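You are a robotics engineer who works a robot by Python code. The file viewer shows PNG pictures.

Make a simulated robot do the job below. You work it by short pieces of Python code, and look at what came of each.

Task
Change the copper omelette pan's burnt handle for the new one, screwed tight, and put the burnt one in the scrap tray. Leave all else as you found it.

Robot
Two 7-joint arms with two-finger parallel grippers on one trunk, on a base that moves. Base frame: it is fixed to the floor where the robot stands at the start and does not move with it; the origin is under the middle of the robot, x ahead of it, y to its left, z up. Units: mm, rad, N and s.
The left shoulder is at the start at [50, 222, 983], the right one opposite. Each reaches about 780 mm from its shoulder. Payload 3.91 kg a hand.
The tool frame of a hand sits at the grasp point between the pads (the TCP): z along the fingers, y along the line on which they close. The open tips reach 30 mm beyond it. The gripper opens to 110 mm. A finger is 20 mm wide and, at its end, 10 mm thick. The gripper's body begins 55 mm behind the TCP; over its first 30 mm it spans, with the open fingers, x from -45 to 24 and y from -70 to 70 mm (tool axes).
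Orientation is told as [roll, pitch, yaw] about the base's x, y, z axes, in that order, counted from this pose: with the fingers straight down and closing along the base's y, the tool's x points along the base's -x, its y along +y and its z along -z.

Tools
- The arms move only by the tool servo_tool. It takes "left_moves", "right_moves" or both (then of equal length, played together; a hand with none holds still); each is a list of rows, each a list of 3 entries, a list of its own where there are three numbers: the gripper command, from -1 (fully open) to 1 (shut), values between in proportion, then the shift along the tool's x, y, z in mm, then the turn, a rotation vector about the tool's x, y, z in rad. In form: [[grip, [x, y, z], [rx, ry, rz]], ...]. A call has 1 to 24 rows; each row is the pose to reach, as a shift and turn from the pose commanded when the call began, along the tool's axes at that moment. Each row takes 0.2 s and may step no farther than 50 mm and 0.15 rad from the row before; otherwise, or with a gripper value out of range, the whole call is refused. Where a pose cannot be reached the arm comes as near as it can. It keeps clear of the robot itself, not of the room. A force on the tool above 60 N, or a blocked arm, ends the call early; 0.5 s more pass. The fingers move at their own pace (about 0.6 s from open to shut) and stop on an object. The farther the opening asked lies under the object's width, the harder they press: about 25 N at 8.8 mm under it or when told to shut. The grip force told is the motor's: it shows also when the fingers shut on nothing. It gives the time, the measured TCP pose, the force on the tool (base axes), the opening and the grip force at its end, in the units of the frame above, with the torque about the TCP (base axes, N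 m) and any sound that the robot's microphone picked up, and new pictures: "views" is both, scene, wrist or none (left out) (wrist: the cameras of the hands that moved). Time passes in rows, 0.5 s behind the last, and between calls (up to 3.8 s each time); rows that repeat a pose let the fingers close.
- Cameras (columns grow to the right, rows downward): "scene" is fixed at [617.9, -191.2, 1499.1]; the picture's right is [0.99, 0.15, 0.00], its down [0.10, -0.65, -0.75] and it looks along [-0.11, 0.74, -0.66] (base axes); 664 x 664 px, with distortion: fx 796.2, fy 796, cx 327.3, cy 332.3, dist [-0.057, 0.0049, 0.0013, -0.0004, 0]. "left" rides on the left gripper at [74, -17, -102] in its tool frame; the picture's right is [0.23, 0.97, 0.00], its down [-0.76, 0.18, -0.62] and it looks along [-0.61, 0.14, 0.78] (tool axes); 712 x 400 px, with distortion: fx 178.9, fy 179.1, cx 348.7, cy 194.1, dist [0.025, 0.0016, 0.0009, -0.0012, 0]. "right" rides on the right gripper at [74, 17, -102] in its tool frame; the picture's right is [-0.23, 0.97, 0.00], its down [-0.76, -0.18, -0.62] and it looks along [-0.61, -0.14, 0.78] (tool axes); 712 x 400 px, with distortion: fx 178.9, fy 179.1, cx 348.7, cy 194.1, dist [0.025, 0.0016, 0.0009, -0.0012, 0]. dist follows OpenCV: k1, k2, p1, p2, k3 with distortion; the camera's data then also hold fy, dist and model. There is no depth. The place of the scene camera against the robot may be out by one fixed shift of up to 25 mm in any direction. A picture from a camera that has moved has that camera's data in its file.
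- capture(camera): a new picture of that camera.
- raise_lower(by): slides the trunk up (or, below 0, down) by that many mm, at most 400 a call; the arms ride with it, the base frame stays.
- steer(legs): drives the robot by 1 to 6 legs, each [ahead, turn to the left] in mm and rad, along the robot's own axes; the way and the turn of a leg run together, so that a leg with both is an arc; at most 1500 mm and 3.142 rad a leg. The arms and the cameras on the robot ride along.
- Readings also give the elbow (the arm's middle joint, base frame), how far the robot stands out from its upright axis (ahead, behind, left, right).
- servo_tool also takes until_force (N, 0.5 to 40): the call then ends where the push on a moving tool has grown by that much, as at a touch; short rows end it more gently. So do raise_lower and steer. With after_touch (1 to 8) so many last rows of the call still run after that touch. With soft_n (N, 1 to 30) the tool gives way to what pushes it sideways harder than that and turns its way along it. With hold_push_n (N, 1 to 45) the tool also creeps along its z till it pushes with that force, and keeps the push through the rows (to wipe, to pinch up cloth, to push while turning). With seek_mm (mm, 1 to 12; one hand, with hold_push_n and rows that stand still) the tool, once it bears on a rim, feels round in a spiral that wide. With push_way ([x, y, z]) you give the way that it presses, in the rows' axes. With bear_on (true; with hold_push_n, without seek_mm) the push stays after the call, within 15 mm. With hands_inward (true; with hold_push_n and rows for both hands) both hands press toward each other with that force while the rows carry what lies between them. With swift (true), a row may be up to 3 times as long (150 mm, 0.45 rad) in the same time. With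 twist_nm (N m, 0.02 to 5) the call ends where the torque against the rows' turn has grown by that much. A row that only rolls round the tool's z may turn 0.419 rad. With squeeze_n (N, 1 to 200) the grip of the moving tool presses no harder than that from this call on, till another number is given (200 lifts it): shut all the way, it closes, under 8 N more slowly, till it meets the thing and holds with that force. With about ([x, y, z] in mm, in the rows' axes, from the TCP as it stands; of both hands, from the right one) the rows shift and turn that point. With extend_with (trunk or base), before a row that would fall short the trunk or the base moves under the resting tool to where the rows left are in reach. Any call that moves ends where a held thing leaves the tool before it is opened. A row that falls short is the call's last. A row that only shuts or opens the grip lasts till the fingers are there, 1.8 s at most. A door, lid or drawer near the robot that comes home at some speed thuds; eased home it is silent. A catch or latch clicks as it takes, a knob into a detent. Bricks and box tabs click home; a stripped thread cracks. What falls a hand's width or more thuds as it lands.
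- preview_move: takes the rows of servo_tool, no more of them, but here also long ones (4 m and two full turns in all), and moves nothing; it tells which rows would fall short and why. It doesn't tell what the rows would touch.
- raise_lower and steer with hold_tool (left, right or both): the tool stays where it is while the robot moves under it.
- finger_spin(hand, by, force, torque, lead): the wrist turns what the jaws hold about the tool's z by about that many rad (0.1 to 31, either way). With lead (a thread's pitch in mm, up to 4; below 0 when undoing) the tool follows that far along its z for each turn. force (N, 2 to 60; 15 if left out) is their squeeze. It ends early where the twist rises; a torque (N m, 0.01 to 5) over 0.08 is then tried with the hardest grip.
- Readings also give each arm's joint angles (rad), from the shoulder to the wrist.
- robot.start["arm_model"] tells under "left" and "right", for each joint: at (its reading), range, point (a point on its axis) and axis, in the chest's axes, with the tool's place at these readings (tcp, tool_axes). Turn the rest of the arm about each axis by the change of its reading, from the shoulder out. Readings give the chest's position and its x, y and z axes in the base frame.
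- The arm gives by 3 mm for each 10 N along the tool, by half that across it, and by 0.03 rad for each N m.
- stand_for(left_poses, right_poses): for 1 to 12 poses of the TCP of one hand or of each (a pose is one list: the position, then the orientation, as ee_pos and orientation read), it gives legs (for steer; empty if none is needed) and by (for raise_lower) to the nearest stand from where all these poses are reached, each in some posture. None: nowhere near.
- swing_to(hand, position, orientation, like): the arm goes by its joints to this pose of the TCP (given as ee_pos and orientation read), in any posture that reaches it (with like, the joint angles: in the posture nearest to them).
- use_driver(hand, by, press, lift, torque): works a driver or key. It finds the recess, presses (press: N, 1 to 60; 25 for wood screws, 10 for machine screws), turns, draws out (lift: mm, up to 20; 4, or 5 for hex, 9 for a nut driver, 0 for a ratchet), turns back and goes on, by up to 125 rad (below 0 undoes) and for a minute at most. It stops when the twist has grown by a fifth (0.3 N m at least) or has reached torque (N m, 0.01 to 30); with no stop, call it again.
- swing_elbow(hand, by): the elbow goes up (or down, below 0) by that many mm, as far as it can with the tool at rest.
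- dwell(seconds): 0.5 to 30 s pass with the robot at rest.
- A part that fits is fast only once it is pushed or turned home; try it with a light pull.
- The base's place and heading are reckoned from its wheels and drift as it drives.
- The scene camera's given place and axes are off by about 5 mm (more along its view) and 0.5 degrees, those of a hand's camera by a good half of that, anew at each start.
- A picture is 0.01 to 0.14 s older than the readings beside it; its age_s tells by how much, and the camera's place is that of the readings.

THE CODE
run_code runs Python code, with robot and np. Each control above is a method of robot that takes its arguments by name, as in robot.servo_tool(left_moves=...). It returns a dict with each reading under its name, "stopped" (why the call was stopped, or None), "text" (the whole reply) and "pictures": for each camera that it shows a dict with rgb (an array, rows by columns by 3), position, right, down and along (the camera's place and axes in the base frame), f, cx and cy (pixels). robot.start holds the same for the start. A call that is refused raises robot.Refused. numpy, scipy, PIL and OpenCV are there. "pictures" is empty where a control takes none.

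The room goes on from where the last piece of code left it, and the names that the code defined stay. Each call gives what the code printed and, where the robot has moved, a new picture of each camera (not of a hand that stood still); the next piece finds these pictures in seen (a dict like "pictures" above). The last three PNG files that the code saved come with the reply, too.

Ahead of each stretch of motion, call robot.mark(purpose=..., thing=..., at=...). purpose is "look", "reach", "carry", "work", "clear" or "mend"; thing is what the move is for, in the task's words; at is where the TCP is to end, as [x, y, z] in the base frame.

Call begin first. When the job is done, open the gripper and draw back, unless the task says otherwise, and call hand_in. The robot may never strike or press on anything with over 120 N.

Request:
begin()

```text
The code runs in /workdir/runs/start0.
t: 0.0
left_ee_pos: [294.6, 383.4, 928.0]
left_orientation: [-0.001, 0.0, -0.001]
left_wrist_force: [0.6, -0.2, 0.5]
left_torque: [-0.03, 0.01, 0.02]
left_finger_gap: 109.9
left_gripper_force: 0.0
left_joint angles: [-0.115, 1.604, 0.6, 2.114, 1.866, -1.962, 0.613]
left_elbow: [67.6, 519.0, 1000.3]
right_ee_pos: [403.8, 15.5, 923.2]
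right_orientation: [0.002, 0.0, 0.001]
right_wrist_force: [-0.8, -0.8, 0.6]
right_torque: [0.01, 0.01, 0.02]
right_finger_gap: 110.0
right_gripper_force: 0.1
right_joint angles: [1.634, 0.147, -1.211, 1.555, -1.51, 1.939, -1.71]
right_elbow: [344.8, -248.6, 1006.7]
trunk travel left (down, up): [-225.0, 257.0]
robot x, y, heading: [3.6, 4.0, -0.0]
stands out: [448.0, 293.0, 581.0, 310.0]
chest position: [-1.0, 1.0, 984.4]
chest axes: [[1.0, 0.0, 0.0], [0.0, 1.0, 0.0], [0.0, 0.0, 1.0]]
at 0 s; pictures: scene, right, left
```

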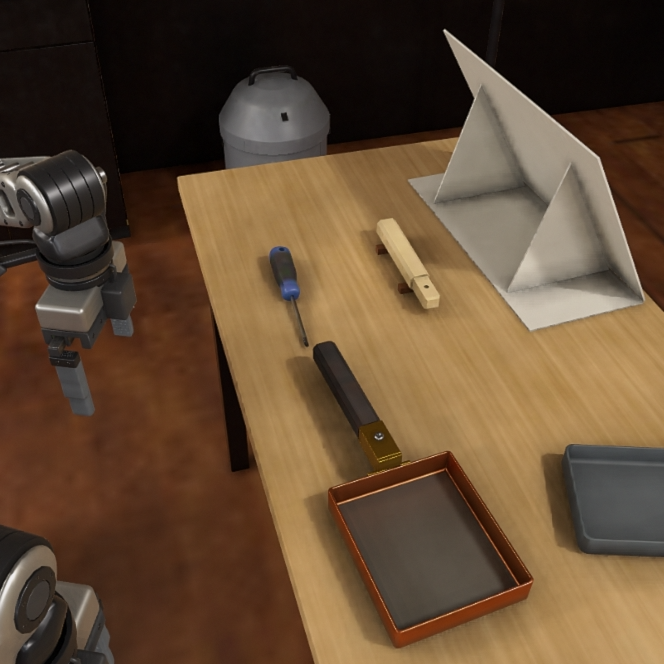

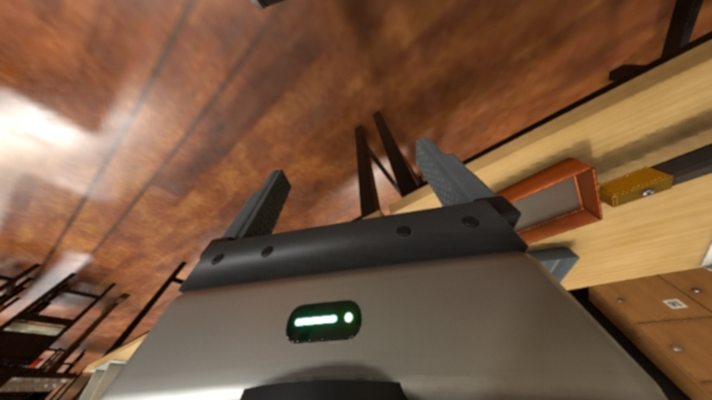

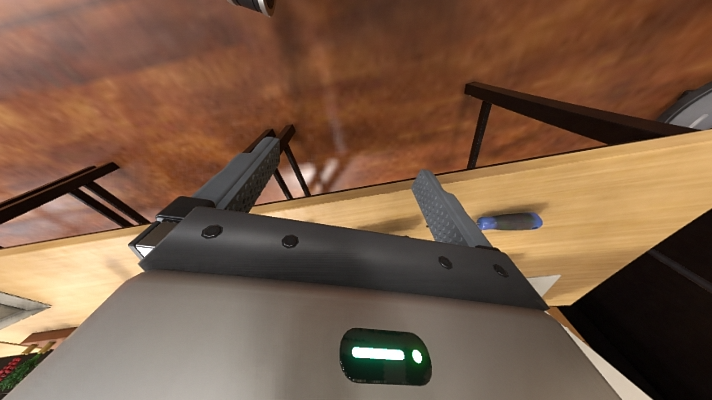

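```python
import numpy as np, cv2, json
from PIL import Image
S=robot.start
print(S.keys())
for k,v in S['pictures'].items():
    print(k,{a:(b if a!='rgb' else b.shape) for a,b in v.items()})
print(json.dumps(S['arm_model'],default=str))
def crop(p,x0,y0,x1,y1,s,name):
    im=Image.fromarray(p['rgb']).crop((x0,y0,x1,y1)).resize((int((x1-x0)*s),int((y1-y0)*s)),Image.BICUBIC); im.save(name)
sc=S['pictures']['scene']
crop(sc,300,320,460,500,6,'a.png')
crop(sc,250,200,470,360,5,'b.png')
crop(S['pictures']['right'],480,120,712,280,5,'c.png')
```

```text
dict_keys(['stopped', 'text', 't', 'left_ee_pos', 'left_orientation', 'left_wrist_force', 'left_torque', 'left_finger_gap', 'left_gripper_force', 'left_joint angles', 'left_elbow', 'right_ee_pos', 'right_orientation', 'right_wrist_force', 'right_torque', 'right_finger_gap', 'right_gripper_force', 'right_joint angles', 'right_elbow', 'trunk travel left (down, up)', 'robot x, y, heading', 'stands out', 'chest position', 'chest axes', 'pictures', 'arm_model'])
scene {'position': array([ 617.9, -191.2, 1499.1]), 'right': array([0.9888, 0.1495, 0.    ]), 'down': array([ 0.0985, -0.6511, -0.7526]), 'along': array([-0.1125,  0.7442, -0.6585]), 'f': 796.2, 'cx': 327.3, 'cy': 332.3, 'fy': 796.0, 'dist': array([-0.057 ,  0.0049,  0.0013, -0.0004,  0.    ]), 'model': 'radial', 'age_s': 0.047, 'rgb': (664, 664, 3)}
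right {'position': array([ 329.2,   32.6, 1026.6]), 'right': array([2.279e-01, 9.737e-01, 4.000e-04]), 'down': array([ 0.7614, -0.1784,  0.6233]), 'along': array([ 0.6069, -0.1417, -0.782 ]), 'f': 178.9, 'cx': 348.7, 'cy': 194.1, 'fy': 179.1, 'dist': array([ 0.025 ,  0.0016,  0.0009, -0.0012,  0.    ]), 'model': 'radial', 'age_s': 0.032, 'rgb': (400, 712, 3)}
left {'position': array([ 222.3,  367.3, 1028.9]), 'right': array([-0.2254,  0.9743, -0.0017]), 'down': array([0.7614, 0.1772, 0.6235]), 'along': array([ 0.6079,  0.1393, -0.7817]), 'f': 178.9, 'cx': 348.7, 'cy': 194.1, 'fy': 179.1, 'dist': array([ 0.025 ,  0.0016,  0.0009, -0.0012,  0.    ]), 'model': 'radial', 'age_s': 0.046, 'rgb': (400, 712, 3)}
{"left": {"at": [-0.11572, 1.60413, 0.59987, 2.11307, 1.86576, -1.96158, 0.61244], "range": [[-1.15192, 2.96706], [-0.40143, 2.56563], [-2.56563, 2.56563], [0.03491, 2.51327], [-2.86234, 2.86234], [-2.00713, 2.00713], [-3.00197, 3.00197]], "point": [[50.0, 157.8, 0.0], [50.0, 222.2, 0.0], [50.3, 311.5, 3.0], [68.8, 519.3, 19.2], [147.7, 487.2, 59.7], [295.8, 383.0, 134.4], [295.8, 383.0, 79.4]], "axis": [[0.0, -1.0, 0.0], [0.9933, 0.0, -0.1154], [-0.0039, -0.9994, -0.0332], [0.4656, 0.0276, -0.8846], [-0.756, 0.532, -0.3813], [-0.5755, -0.8178, 0.0003], [-0.0002, 0.0005, 1.0]], "slides": [false, false, false, false, false, false, false], "tcp": [295.8, 382.9, -55.6], "tool_axes": [[-1.0, 0.0009, -0.0002], [0.0009, 1.0, -0.0005], [0.0002, -0.0005, -1.0]]}, "right": {"at": [1.63433, 0.14678, -1.21161, 1.55509, -1.50954, 1.93941, -1.7106], "range": [[-1.15192, 2.96706], [-0.40143, 2.56563], [-2.56563, 2.56563], [0.03491, 2.51327], [-2.86234, 2.86234], [-2.00713, 2.00713], [-3.00197, 3.00197]], "point": [[50.0, -157.8, 0.0], [50.0, -222.2, 0.0], [138.1, -235.3, 5.6], [346.1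, -247.3, 25.9], [377.8, -165.3, 60.2], [403.2, 15.6, 130.8], [403.2, 15.6, 75.8]], "axis": [[0.0, -1.0, 0.0], [0.0635, 0.0, -0.998], [0.9872, -0.1463, 0.0628], [-0.1108, -0.3477, 0.931], [0.1298, 0.9237, 0.3604], [-0.9903, 0.1392, -0.0001], [0.0001, 0.0, -1.0]], "slides": [false, false, false, false, false, false, false], "tcp": [403.2, 15.6, -59.2], "tool_axes": [[-1.0, -0.0001, -0.0001], [-0.0001, 1.0, 0.0], [0.0001, 0.0, -1.0]]}}
at 0 s; pictures: a.png, b.png, c.png
```

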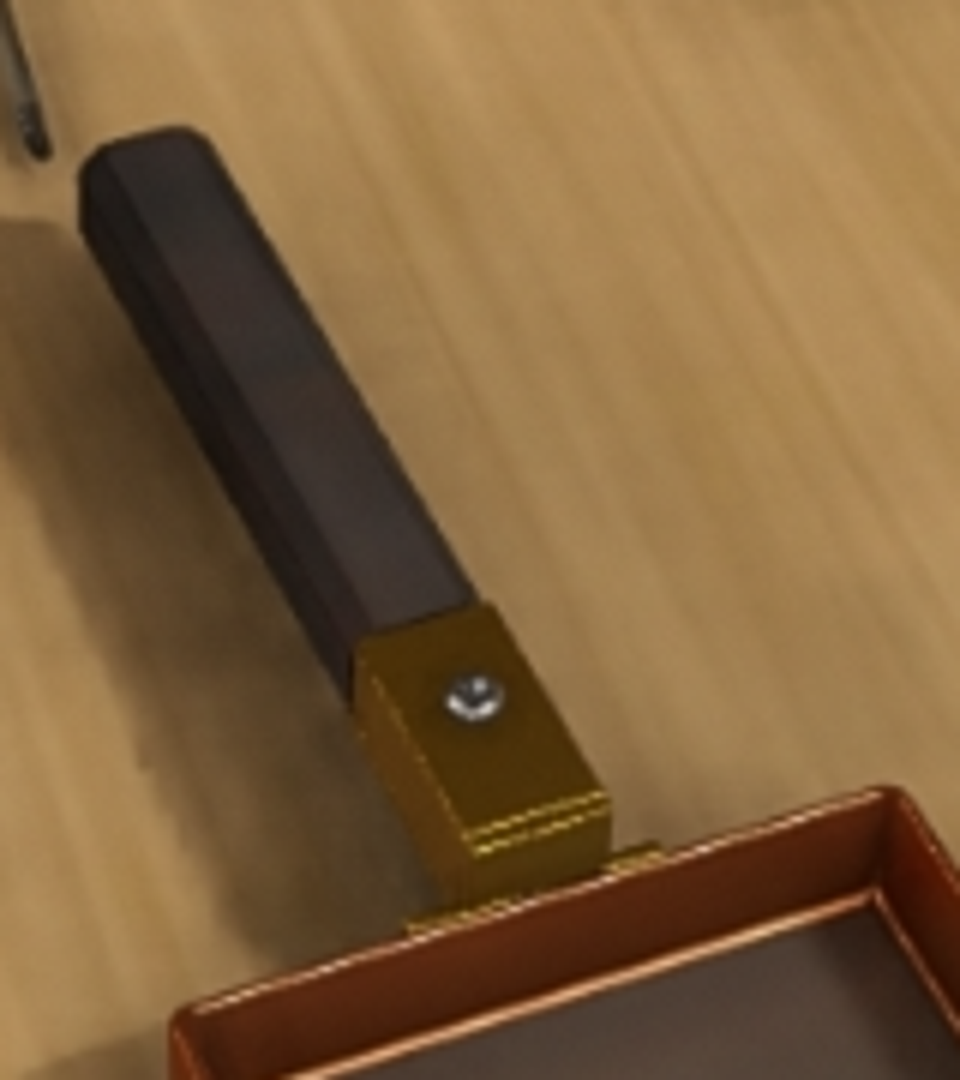

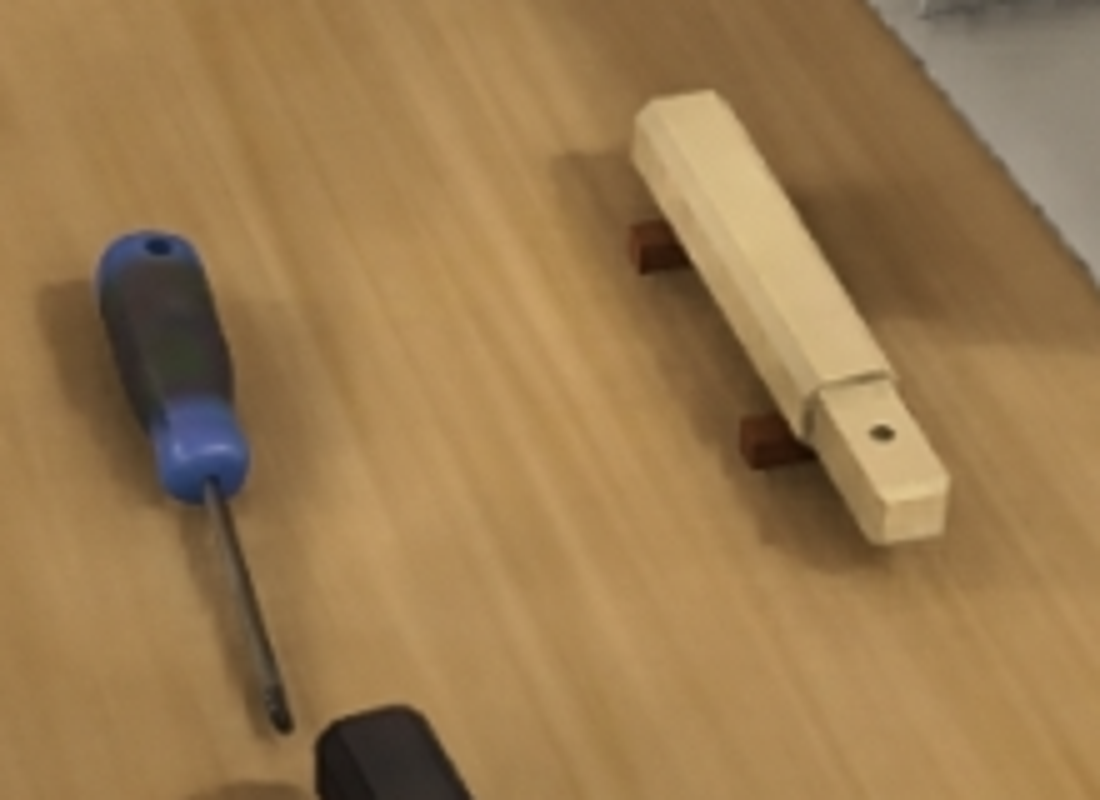

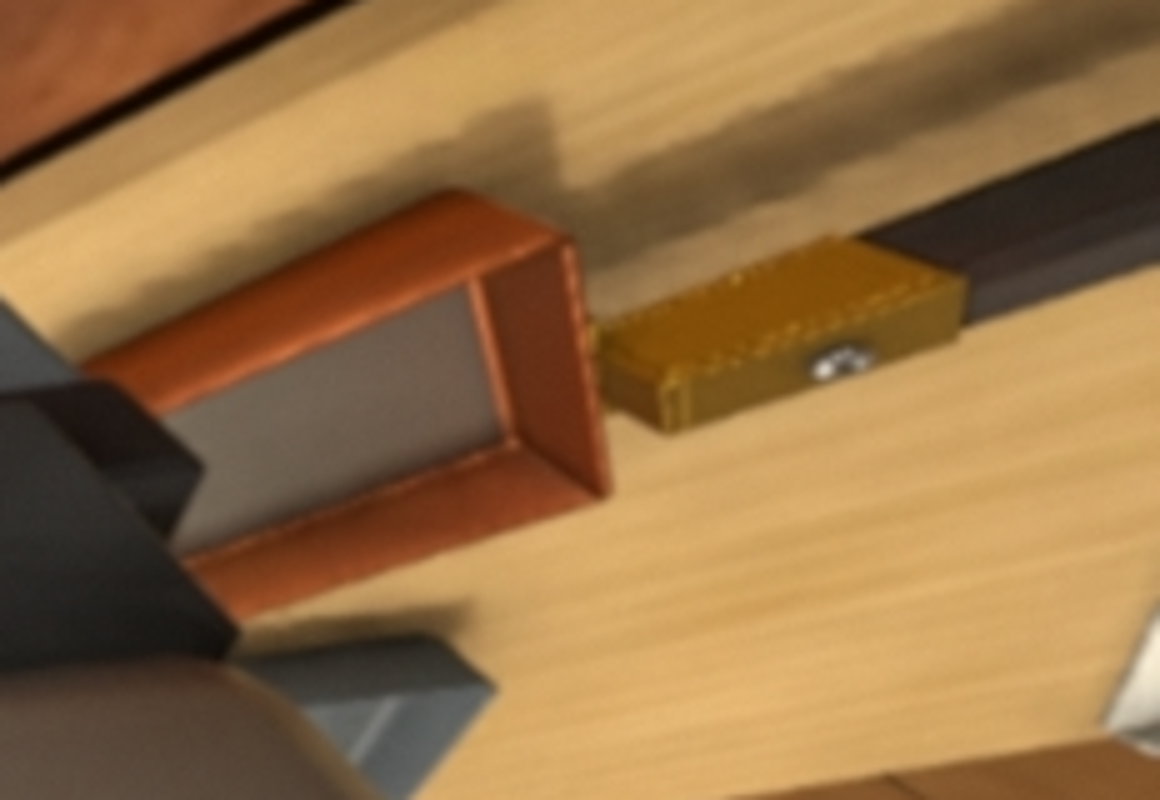

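```python
from scipy.spatial.transform import Rotation as Rot
from scipy.optimize import least_squares
np.set_printoptions(precision=3,suppress=True,linewidth=160)
def K(p): return np.array([[p['f'],0,p['cx']],[0,p['fy'],p['cy']],[0,0,1.]])
def axes(p):
    A=np.array([p['right'],p['down'],p['along']],float).T
    u,s,vt=np.linalg.svd(A); return u@vt
def ray(p,uv):
    n=cv2.undistortPointsIter(np.array([[uv]],float),K(p),np.array(p['dist'],float),None,None,(3,100,1e-10))[0,0]
    d=axes(p)@np.array([n[0],n[1],1]); return np.array(p['position'],float),d/np.linalg.norm(d)
def proj(p,X):
    X=np.atleast_2d(np.array(X,float)); c=(X-p['position'])@axes(p)
    return cv2.projectPoints(c,np.zeros(3),np.zeros(3),K(p),np.array(p['dist'],float))[0][:,0].squeeze()
def onz(p,uv,z):
    o,d=ray(p,uv); return o+d*(z-o[2])/d[2]
def tri(*obs):
    A=np.zeros((3,3));b=np.zeros(3);rs=[ray(p,uv) for p,uv in obs]
    for o,d in rs:
        M=np.eye(3)-np.outer(d,d);A+=M;b+=M@o
    X=np.linalg.solve(A,b)
    return X,np.array([np.linalg.norm(np.cross(X-o,d)) for o,d in rs])
R0=np.diag([-1.,1,-1])
def rpy2R(o): return Rot.from_euler('xyz',o).as_matrix()@R0
def R2rpy(R): return Rot.from_matrix(R@R0.T).as_euler('xyz')
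P0=S['pictures']; r0=P0['right']; l0=P0['left']
A=lambda x,y:(300+x/6-.5,320+y/6-.5); C=lambda x,y:(480+x/5-.5,120+y/5-.5); B=lambda x,y:(250+x/5-.5,200+y/5-.5)
for n,a,c in [('screw',(474,697),(840,362)),('rimL',(180,1018),(570,238)),('rimR',(893,790),(607,494)),('sockFL',(474,853),(668,385)),('sockFR',(608,812),(668,432)),('sockBL',(357,643),(965,282)),('sockBR',(490,603),(958,335)),('floorR',(876,895),(513,442))]:
    print(n,*tri((sc,A(*a)),(r0,C(*c))))
crop(l0,440,180,600,280,7,'a.png')
crop(sc,20,270,160,430,6,'b.png')
crop(sc,310,430,664,664,3,'c.png')
for h in ['left','right']:
    R=rpy2R(S[h+'_orientation']);p=np.array(S[h+'_ee_pos'])
    print(h,[proj(sc,p+R@np.array([0,y,30])) for y in (-60,60)])
```

```text
screw [586.748 411.257 814.02 ] [3.12 3.12]
rimL [540.127 343.524 795.416] [2.134 2.134]
rimR [667.272 419.195 792.57 ] [2.526 2.526]
sockFL [589.962 376.84  811.305] [2.149 2.149]
sockFR [613.699 391.02  810.038] [2.412 2.412]
sockBL [563.188 423.12  812.23 ] [3.215 3.215]
sockBR [587.146 440.011 809.51 ] [2.984 2.984]
floorR [666.804 415.606 765.254] [2.53 2.53]
left [array([ 91.293, 415.454]), array([130.073, 338.9  ])]
right [array([ 51.073, 826.698]), array([109.831, 662.747])]
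at 0 s; pictures: a.png, b.png, c.png
```

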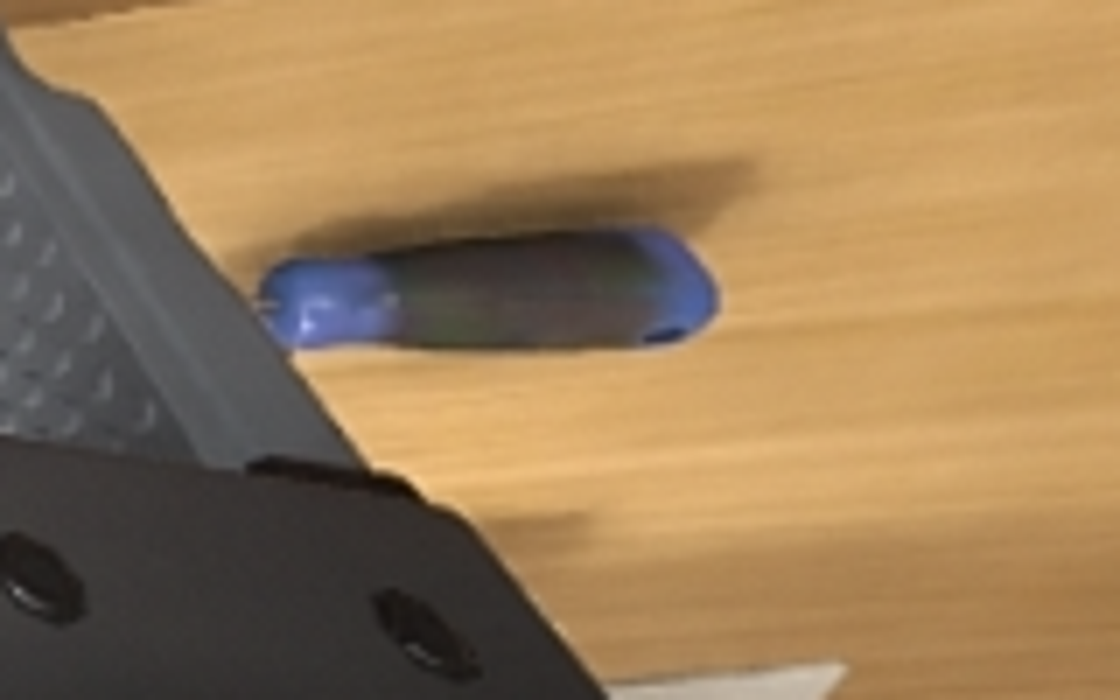

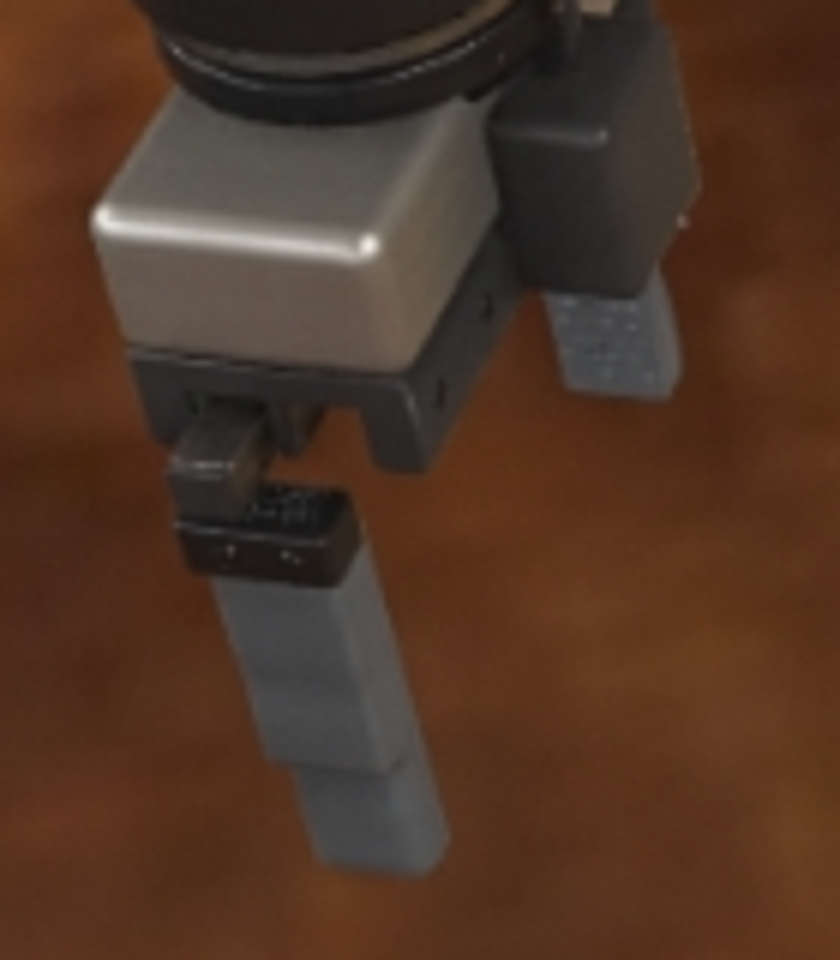

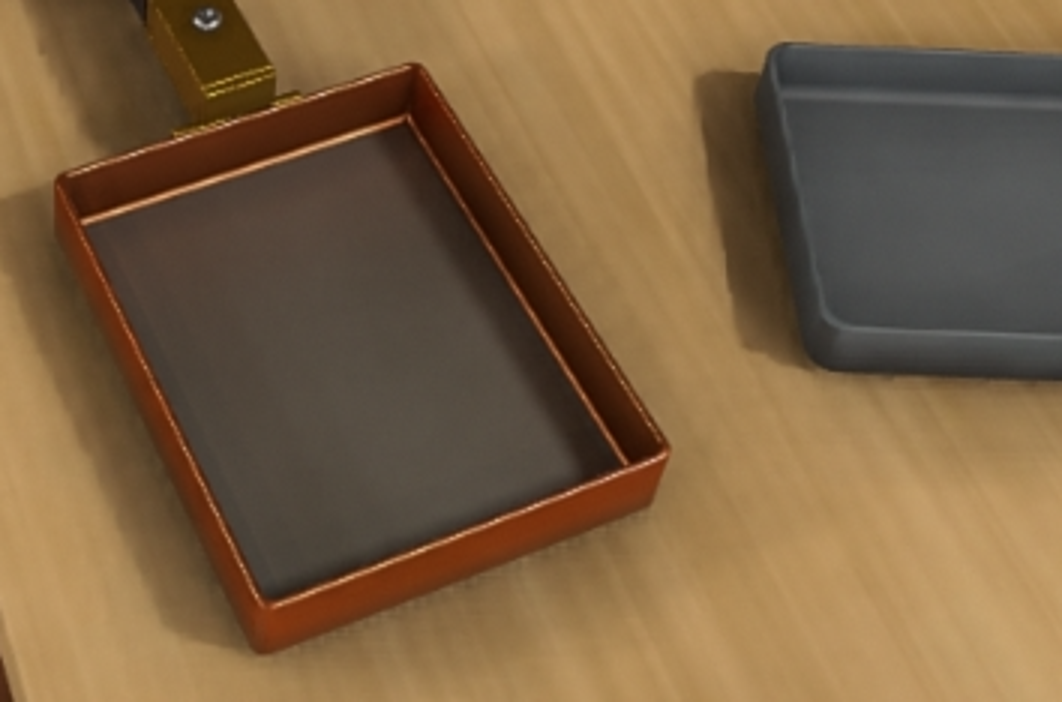

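```python
L=lambda x,y:(440+x/7-.5,180+y/7-.5)
print('drv butt',tri((sc,B(145,250)),(l0,L(718,297))))
print('drv front',tri((sc,B(212,485)),(l0,L(265,305))))
print('drv hole',tri((sc,B(158,245)),(l0,L(663,336))))
zt=760
for n,uv,z in [('tab corner',(178,177),zt),('tab edge',(316,663),zt),('tab edge2',(247,430),zt),('tab far end',(455,138),zt),('tab back',(663,310),zt),('tab back',(645,293),zt),
 ('drv butt',B(145,250),zt+15),('drv front',B(212,485),zt+12),('drv tip',B(285,730),zt+5),
 ('new hole',B(882,433),zt+32),('new tipL',B(885,500),zt+32),('new tipR',B(948,487),zt+32),('new endL',B(655,100),zt+35),('new endR',B(712,92),zt+35),
 ('rest1',B(642,272),zt),('rest2',B(755,468),zt),
 ('burnt end L',A(105,150),813),('burnt end R',A(195,128),813),
 ('pan rim',(330,489),795),('pan rim',(449,451),795),('pan rim',(533,581),795),('pan rim',(398,632),795),
 ('tray',(568,445),785),('tray',(586,540),785),('tray',(663,448),785),('tray',(663,543),785),('tray foot',(584,553),zt),
 ('stand',(408,180),zt),('stand',(532,330),zt),('stand',(644,301),zt)]:
    print(n,onz(sc,uv,z))
# top view
def topview(p,z,x0,x1,y0,y1,s,name):
    xs=np.arange(x1,x0,-1/s);ys=np.arange(y1,y0,-1/s)
    X,Y=np.meshgrid(xs,ys,indexing='ij');P=np.stack([X,Y,np.full_like(X,z)],-1).reshape(-1,3)
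    c=(P-p['position'])@axes(p);n=c[:,:2]/c[:,2:];k1,k2,p1,p2,_=p['dist'];r2=(n**2).sum(1)
    f=1+k1*r2+k2*r2*r2;x=n[:,0]*f+2*p1*n[:,0]*n[:,1]+p2*(r2+2*n[:,0]**2);y=n[:,1]*f+p1*(r2+2*n[:,1]**2)+2*p2*n[:,0]*n[:,1]
    u=(x*p['f']+p['cx']);v=(y*p['fy']+p['cy']);u[c[:,2]<=0]=-1
    im=cv2.remap(p['rgb'],u.reshape(X.shape).astype('f4'),v.reshape(X.shape).astype('f4'),cv2.INTER_CUBIC)
    Image.fromarray(im).save(name);return im
topview(sc,760,200,1100,0,1100,1,'a.png')
Image.fromarray(np.rot90(l0['rgb'],2)).resize((1424,800),Image.BICUBIC).save('b.png')
Image.fromarray(np.rot90(r0['rgb'],2)).resize((1424,800),Image.BICUBIC).save('c.png')
```

```text
drv butt (array([393.669, 790.862, 786.457]), array([2.47, 2.47]))
drv front (array([432.982, 688.147, 778.347]), array([3.448, 3.448]))
drv hole (array([401.874, 773.159, 798.904]), array([4.619, 4.619]))
tab corner [ 157.82 1029.26  760.  ]
tab edge [553.124 165.    760.   ]
tab edge2 [420.834 447.655 760.   ]
tab far end [ 653.536 1257.173  760.   ]
tab back [973.121 767.765 760.   ]
tab back [952.508 805.321 760.   ]
drv butt [388.953 810.858 775.   ]
drv front [430.596 701.397 772.   ]
drv tip [468.338 606.886 765.   ]
new hole [622.95  729.644 792.   ]
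new tipL [625.541 698.767 792.   ]
new tipR [642.976 707.402 792.   ]
new endL [540.948 889.448 795.   ]
new endR [558.649 896.917 795.   ]
rest1 [542.885 843.417 760.   ]
rest2 [586.531 748.474 760.   ]
burnt end L [491.146 558.611 813.   ]
burnt end R [509.194 568.497 813.   ]
pan rim [539.611 346.615 795.   ]
pan rim [666.961 420.521 795.   ]
pan rim [756.509 263.278 795.   ]
pan rim [627.876 189.726 795.   ]
tray [806.642 458.897 785.   ]
tray [816.183 327.214 785.   ]
tray [918.532 470.385 785.   ]
tray [897.44  334.722 785.   ]
tray foot [819.537 328.169 760.   ]
stand [ 573.545 1080.558  760.   ]
stand [778.349 692.584 760.   ]
stand [948.073 785.189 760.   ]
at 0 s; pictures: a.png, b.png, c.png
```

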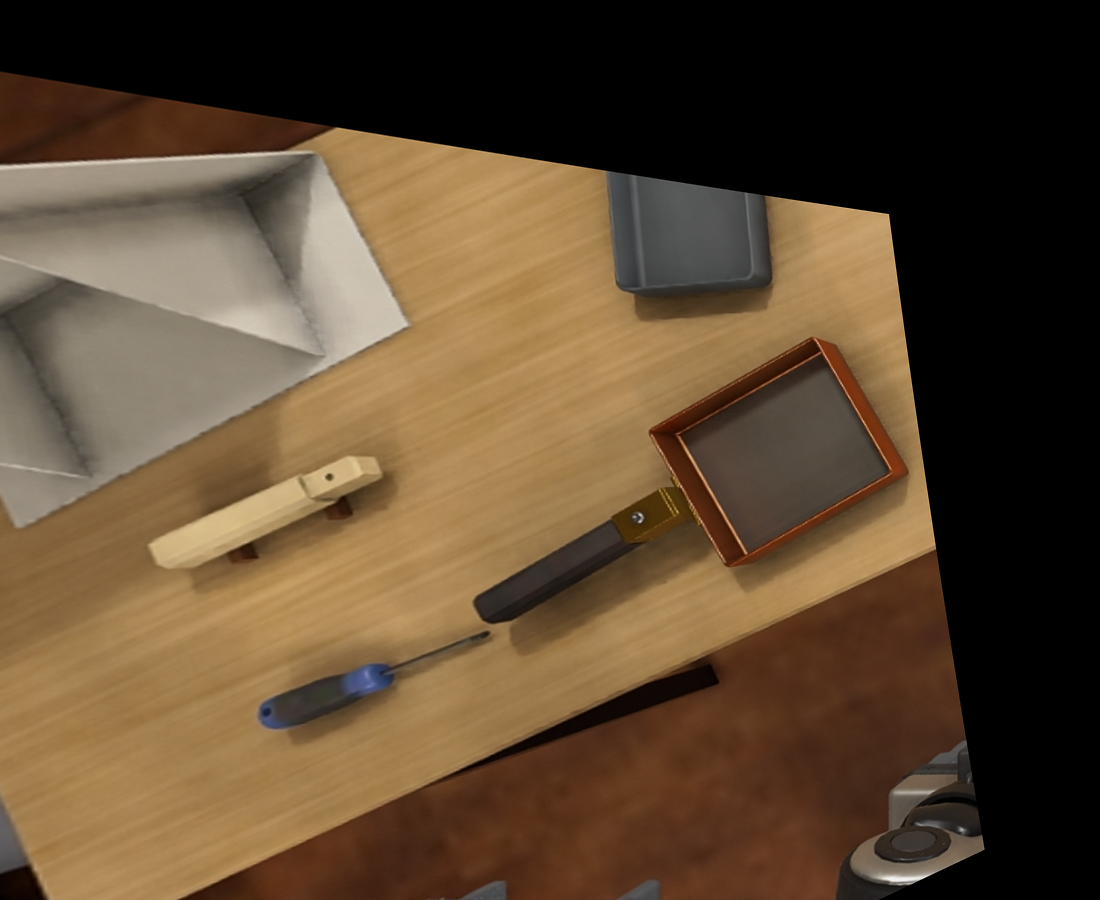

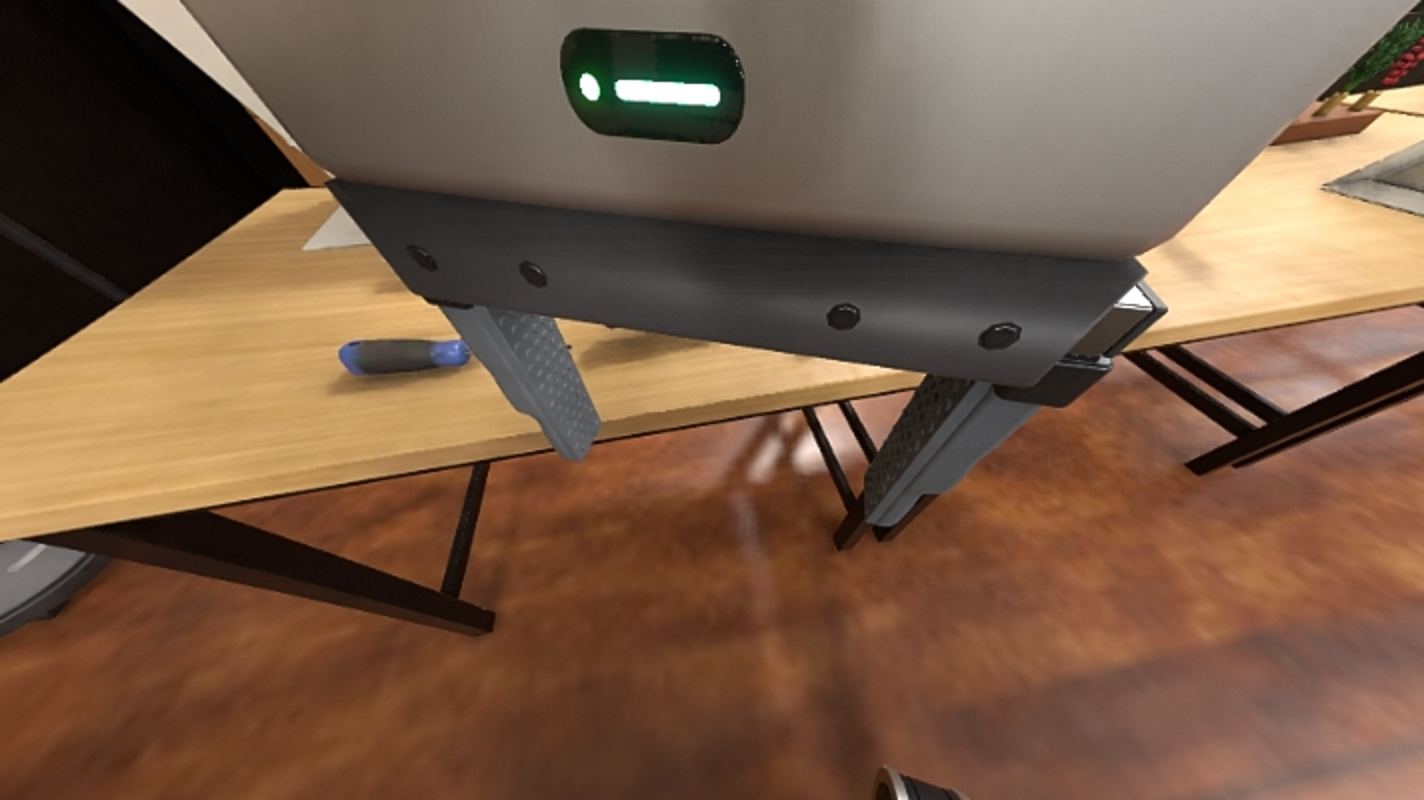

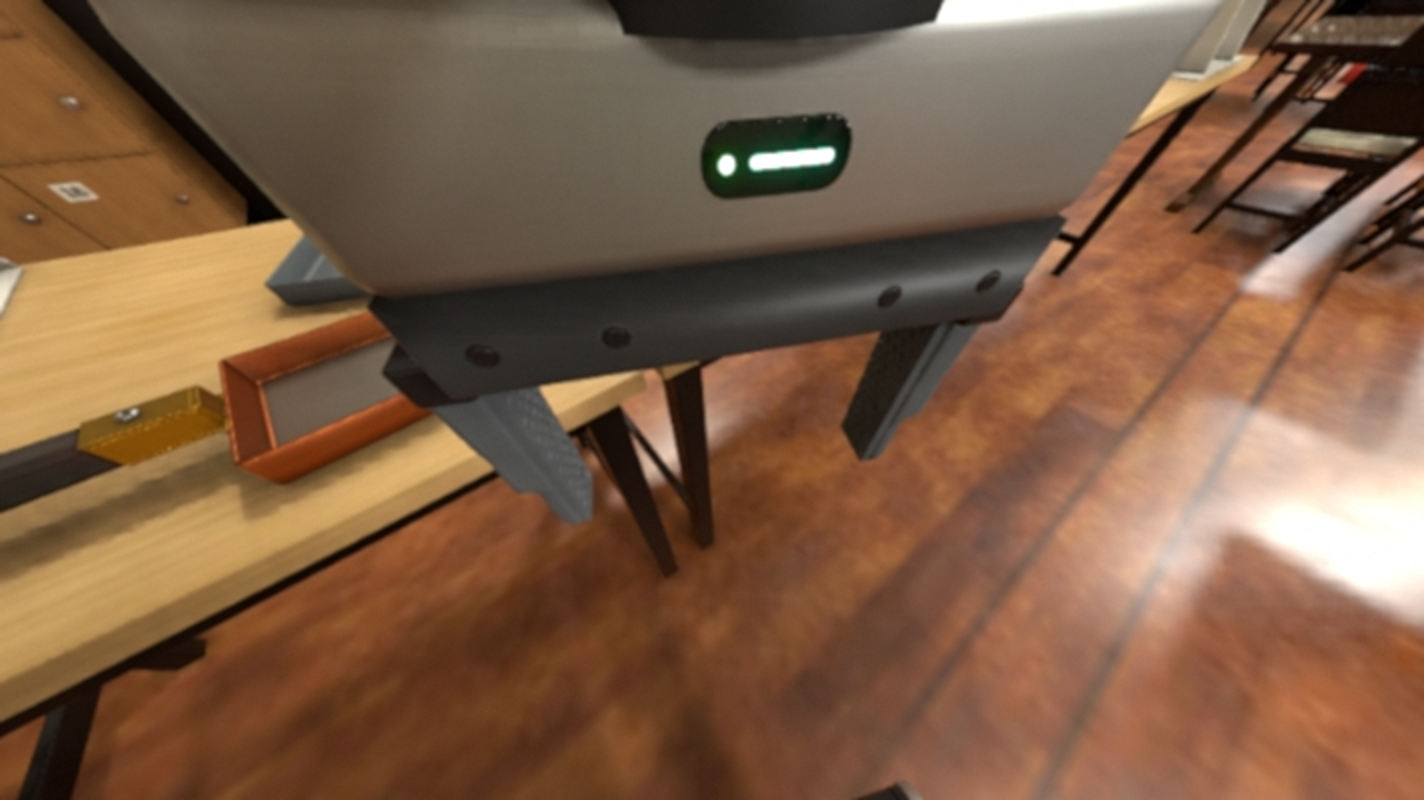

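```python
def cap(cam,n=1):
    ps=[]
    for i in range(n):
        r=robot.capture(camera=cam); ps.append(r['pictures'][cam])
    p=dict(ps[-1]); p['rgb']=np.clip(np.mean([q['rgb'].astype(float) for q in ps],0)+.5,0,255).astype('u1'); return p
r=robot.capture(camera='scene'); print(r.keys(), r['text'])
sc0=cap('scene',6); l0=cap('left',4); r0=cap('right',4)
def crop(p,x0,y0,x1,y1,s,name,g=1.0,pts=None,lines=None):
    a=p['rgb'] if g==1 else (255*(p['rgb']/255.)**g).astype('u1')
    im=np.array(Image.fromarray(a).crop((x0,y0,x1,y1)).resize((int((x1-x0)*s),int((y1-y0)*s)),Image.BICUBIC))
    f=lambda q:(int(round((q[0]+.5-x0)*s)),int(round((q[1]+.5-y0)*s)))
    if pts is not None:
        for q in np.atleast_2d(pts): cv2.circle(im,f(q),3,(0,255,0),-1)
    if lines is not None:
        for a_,b_ in lines: cv2.line(im,f(a_),f(b_),(0,255,0),1,cv2.LINE_AA)
    if name: Image.fromarray(im).save(name)
    return im
crop(sc0,350,405,420,485,12,'a.png',0.7)
crop(sc0,365,210,455,320,9,'b.png')
crop(sc0,255,238,325,355,9,'c.png',0.7)
```

```text
dict_keys(['stopped', 'text', 'taken', 'pictures']) taken
at 0 s; pictures: a.png, b.png, c.png
```

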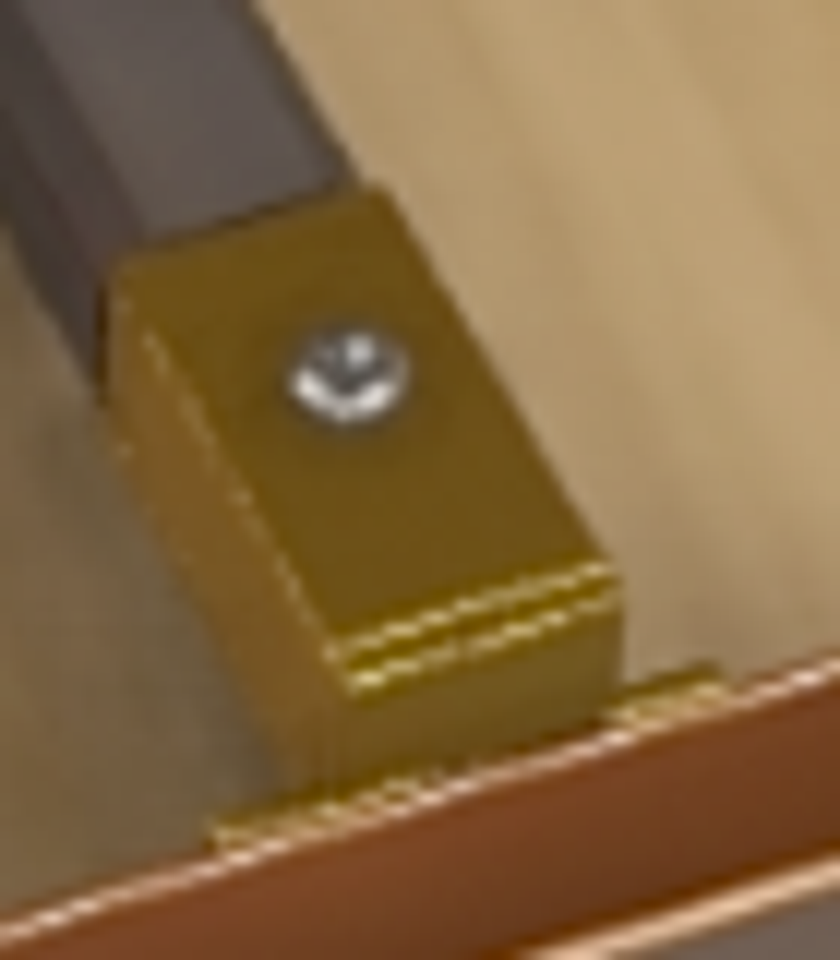

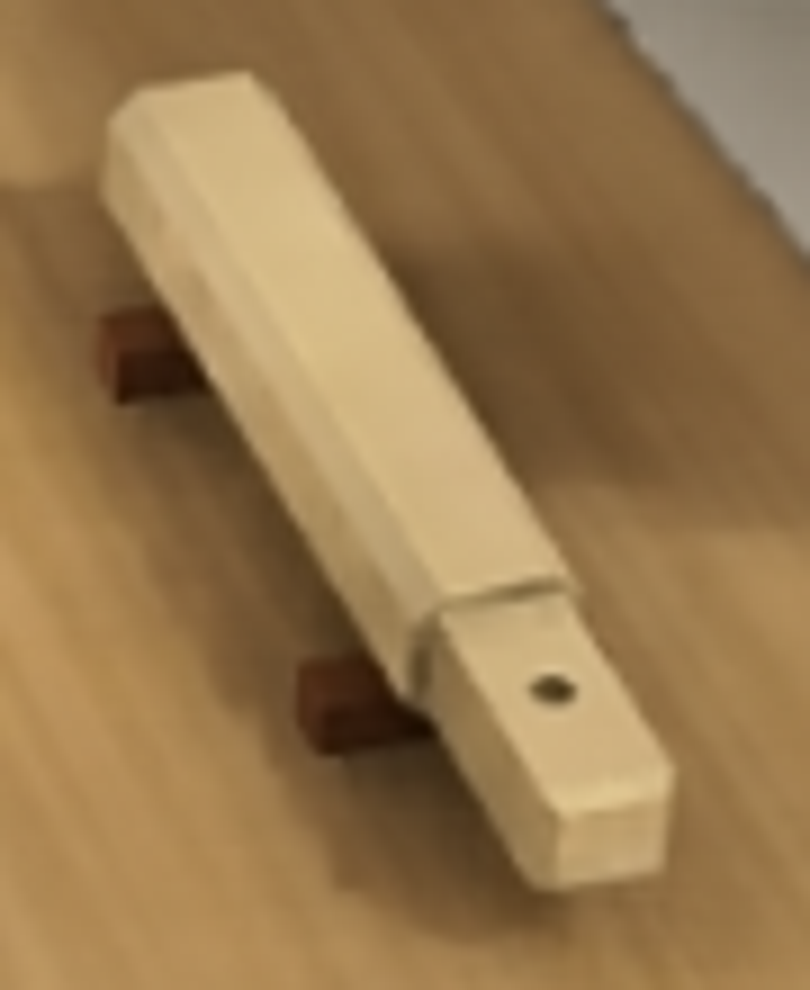

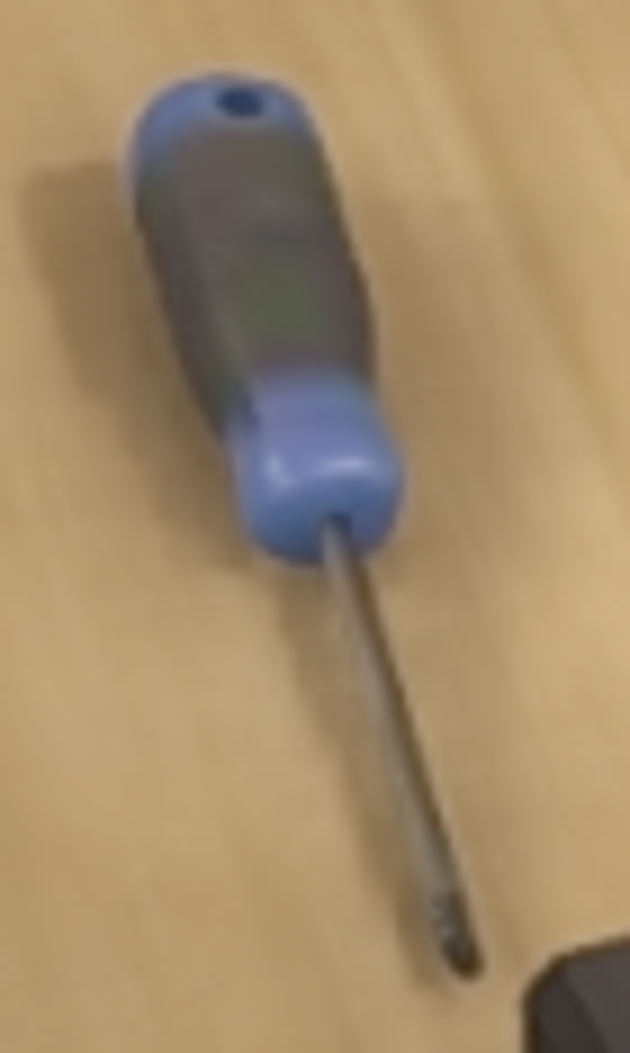

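```python
AM=S['arm_model']
def fk(h,q,full=False):
    m=AM[h];R=np.eye(3);t=np.zeros(3);pts=[];axs=[]
    for i in range(7):
        a=np.array(m['axis'][i]);a=a/np.linalg.norm(a);p=np.array(m['point'][i])
        pts.append(R@p+t);axs.append(R@a)
        Ri=Rot.from_rotvec(a*(q[i]-m['at'][i])).as_matrix()
        t=R@(p-Ri@p)+t;R=R@Ri
    P=R@np.array(m['tcp'])+t;Q=R@np.array(m['tool_axes']).T
    return (P,Q,np.array(pts),np.array(axs)) if full else (P,Q)
def ik(h,P,Q,q0,it=80,center=0.0):
    rg=np.array(AM[h]['range']);q=np.array(q0,float);mid=rg.mean(1);hw=(rg[:,1]-rg[:,0])/2
    for k in range(it):
        p,R,pts,ax=fk(h,q,True)
        e=np.r_[(P-p)/300,Rot.from_matrix(Q@R.T).as_rotvec()]
        J=np.vstack([np.cross(ax,p-pts).T/300,ax.T])
        Ji=J.T@np.linalg.inv(J@J.T+1e-3*np.eye(6))
        dq=Ji@e
        if center and k<it-15:
            x=(q-mid)/hw; dq+=(np.eye(7)-np.linalg.pinv(J)@J)@(-center*x**5/hw)
        elif np.abs(e).max()<1e-4: break
        dq*=min(1,0.3/np.abs(dq).max()); q=np.clip(q+dq,rg[:,0]+.02,rg[:,1]-.02)
    p,R,pts,ax=fk(h,q,True)
    return q,np.linalg.norm(P-p),np.linalg.norm(Rot.from_matrix(Q@R.T).as_rotvec()),np.minimum(q-rg[:,0],rg[:,1]-q).min(),pts[3]
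TH=0.429;U=np.array([np.cos(TH),np.sin(TH),0]);V=np.array([-np.sin(TH),np.cos(TH),0]);Z=np.array([0,0,1.])
T=lambda u,v,z:u*U+v*V+z*Z
uvz=lambda P:np.array([P@U,P@V,P[2]])
nrm=lambda a:np.array(a,float)/np.linalg.norm(a)
def zx(z,x):
    z=nrm(z);x=nrm(x-z*(x@z));return np.stack([x,np.cross(z,x),z],1)
def hd(a): return np.array([np.cos(a),np.sin(a),0])
def pitched(d,deg,cam_up=True):   # fingers point along horizontal d, pitched down by deg
    a=np.radians(deg);z=d*np.cos(a)-Z*np.sin(a);x=d*np.sin(a)+Z*np.cos(a)
    return zx(z,x if cam_up else -x)
poses={
 'R pick':('right',T(682,465,795),pitched(V,75,False)),
 'R pick2':('right',T(682,465,795),pitched(V,90,False)),
 'R hand':('right',T(640,290,930),pitched(V,45,False)),
 'R hand up':('right',T(640,290,930),pitched(V,45,True)),
 'L hand':('left',T(640,330,950),pitched(-V,45)),
 'L drive':('left',T(705,129,990),pitched(-V,90)),
 'R pan':('right',T(715,10,795),pitched(-U,90)),
 'R screw':('right',T(705,129,843),pitched(-U,90)),
 'L park':('left',T(596,680,777),pitched(U,4)),
 'L burnt':('left',T(695,260,815),pitched(-V,45)),
 'L tray':('left',np.array([870,400,795.]),pitched(hd(0.1),45)),
 'L tray2':('left',np.array([870,400,795.]),pitched(hd(0.1),45,False)),
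 'L new':('left',T(870,540,795),pitched(-V,45)),
 'L back':('left',T(687,520,790),pitched(-V,45)),
}
rng=np.random.default_rng(0)
def evalstand(u0,v0,th,zc,names=None,n=4):
    O=T(u0,v0,zc);Rb=Rot.from_euler('z',th).as_matrix()
    for k,(h,P,Q) in poses.items():
        if names and k not in names: continue
        best=None;rg=np.array(AM[h]['range'])
        for j in range(n):
            q0=AM[h]['at'] if j==0 else rng.uniform(rg[:,0],rg[:,1])*0.6+0.4*rg.mean(1)
            s=ik(h,Rb.T@(P-O),Rb.T@Q,q0,60,0.5)
            sc_=-s[1]/10-s[2]*10+s[3]
            if best is None or sc_>best[0]: best=(sc_,s)
        s=best[1];print(f'{k:10s} err {s[1]:.0f} {s[2]:.2f} margin {s[3]:.2f} q',np.round(s[0],2),'elbow',np.round(uvz(Rb@s[4]+O)))
evalstand(340,230,TH,1000)
for k,(h,P,Q) in poses.items(): pass
lp=[list(P)+list(R2rpy(Q)) for k,(h,P,Q) in poses.items() if h=='left' and k not in('L tray2','L park')]
rp=[list(P)+list(R2rpy(Q)) for k,(h,P,Q) in poses.items() if h=='right' and k not in('R hand up','R pick2')]
try: print(robot.stand_for(left_poses=[[float(x) for x in p] for p in lp],right_poses=[[float(x) for x in p] for p in rp]))
except Exception as e: print(e)
```

```text
R pick     err 0 0.00 margin 0.05 q [ 1.49 -0.35 -1.57  1.23  1.49 -1.31  0.  ] elbow [662. 128. 979.]
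R pick2    err 78 0.38 margin 0.02 q [ 1.55 -0.38 -1.61  0.97 -1.57  1.54 -2.98] elbow [659. 137. 994.]
R hand     err 0 0.00 margin 0.17 q [ 2.66  0.19 -2.39  2.22 -2.41 -0.3  -1.7 ] elbow [ 538.  -36. 1255.]
R hand up  err 0 0.00 margin 0.30 q [ 1.52  0.52 -1.27  2.22 -1.55  1.04  0.15] elbow [ 658. -123.  992.]
L hand     err 0 0.00 margin 0.17 q [-0.59  2.07  0.83  2.35  2.5  -0.76  2.39] elbow [ 487.  707. 1122.]
L drive    err 0 0.00 margin 0.08 q [ 2.22 -0.09 -1.73  1.33  2.25 -1.54  2.92] elbow [ 626.  407. 1176.]
R pan      err 0 0.00 margin 0.41 q [ 1.63  1.02 -1.69  2.1  -1.58  1.49 -2.06] elbow [ 563. -235. 1007.]
R screw    err 0 0.00 margin 0.47 q [ 1.85  0.62 -1.76  2.05 -1.38  1.45 -1.75] elbow [ 635. -149. 1065.]
L park     err 0 0.00 margin 0.35 q [ 0.75  1.94 -2.08  2.17 -1.65 -1.19 -0.28] elbow [ 321.  736. 1060.]
L burnt    err 0 0.00 margin 0.37 q [ 0.91  0.76 -0.99  2.15 -1.64  1.15 -0.39] elbow [576. 645. 868.]
L tray     err 91 0.13 margin 0.02 q [ 1.43 -0.38 -1.66  0.51  0.91 -0.91 -2.21] elbow [656. 323. 960.]
L tray2    err 100 0.14 margin 0.02 q [ 1.32 -0.38 -1.27  0.5   0.54 -0.98  0.83] elbow [652. 324. 938.]
L new      err 0 0.00 margin 0.57 q [ 1.37  0.92 -1.46  1.   -0.86  1.44 -1.59] elbow [583. 676. 962.]
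L back     err 0 0.00 margin 0.59 q [ 0.02  1.32 -0.1   1.93 -1.08  1.32 -1.29] elbow [411. 740. 926.]
{'stopped': None, 'text': 'legs: None\nby: None', 'legs': None, 'by': None, 'pictures': {}}
at 0 s; pictures: scene
```

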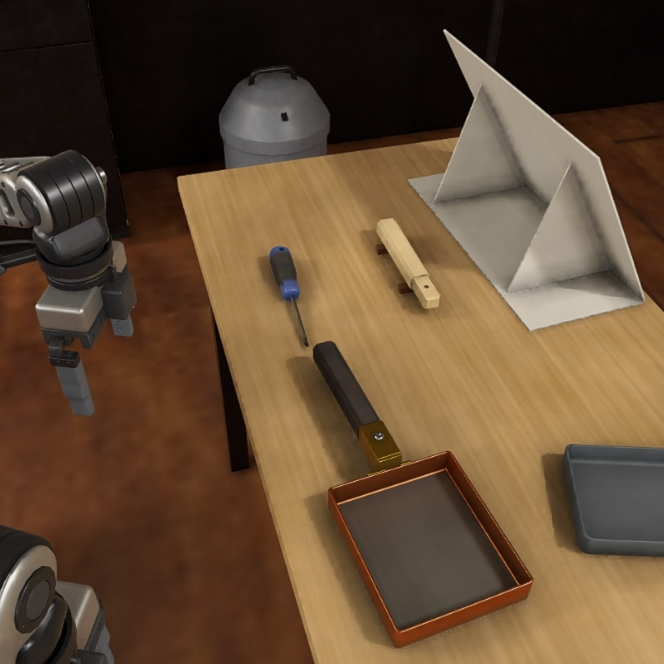

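```python
print('corner R',uvz(onz(r0,(390.5,214),760)), 'next table',uvz(onz(r0,(383,215.5),760)))
print('edge',[uvz(onz(r0,p,760)) for p in [(700,60),(560,130),(420,196)]])
print('edge L',[uvz(onz(l0,p,760)) for p in [(700,141),(500,172),(280,207),(60,245)]])
print('legs',uvz(onz(r0,(377,113),0)),uvz(onz(r0,(358,127),0)),uvz(onz(l0,(467,85),0)))
for z in (0,300,600,900): print(z,onz(l0,(255,12),z),onz(r0,(268,5),z))
print(tri((l0,(268,15)),(r0,(262,7))))
def prev(h,P,Q,cur=None):
    c=cur or S;p=np.array(c[h+'_ee_pos']);R=rpy2R(c[h+'_orientation'])
    row=[[-1,[float(x) for x in R.T@(P-p)],[float(x) for x in Rot.from_matrix(R.T@Q).as_rotvec()]]]
    return robot.preview_move(**{h+'_moves':row})
for x in (300,250,200,150,100):
    r=prev('right',np.array([x,-30,720.]),R0); print(x,r['text'])
```

```text
corner R [ 576.408 -200.756  760.   ] next table [ 570.664 -215.427  760.   ]
edge [array([570.001, 191.587, 760.   ]), array([574.222,  76.531, 760.   ]), array([ 568.34 , -132.055,  760.   ])]
edge L [array([569.173, 713.474, 760.   ]), array([569.007, 463.399, 760.   ]), array([569.988,  54.775, 760.   ]), array([ 578.471, -475.867,  760.   ])]
legs [ 613.077 -146.529    0.   ] [ 610.105 -270.355    0.   ] [605.824 779.27    0.   ]
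0 [201.131 -22.129   0.   ] [ 132.845 -244.296    0.   ]
300 [207.303  91.418 300.   ] [ 190.225 -163.38   300.   ]
600 [213.476 204.965 600.   ] [247.605 -82.463 600.   ]
900 [219.648 318.513 900.   ] [304.986  -1.547 900.   ]
(array([ 166.914, -127.304,  -16.423]), array([144.471, 144.471]))
300 every row is in reach
250 every row is in reach
200 every row is in reach
150 right hand would fall short: row 1 (row 1: the arm would meet the robot's body; short by 24.0 mm and 0.0 rad; no clear posture reaches the last pose from here; it does with the base -100.0 mm ahead and 0.0 to the left; it does with the tool turned by [-0.192, 0.192, 0.0] rad about the base axes; with extend_with the robot looks for a place from which the rows are in reach)
100 right hand would fall short: row 1 (row 1: the arm would meet the robot's body; short by 85.0 mm and 0.0 rad; no clear posture reaches the last pose from here; it does with the base -100.0 mm ahead and 0.0 to the left; with extend_with the robot looks for a place from which the rows are in reach)
at 0 s; pictures: scene
```

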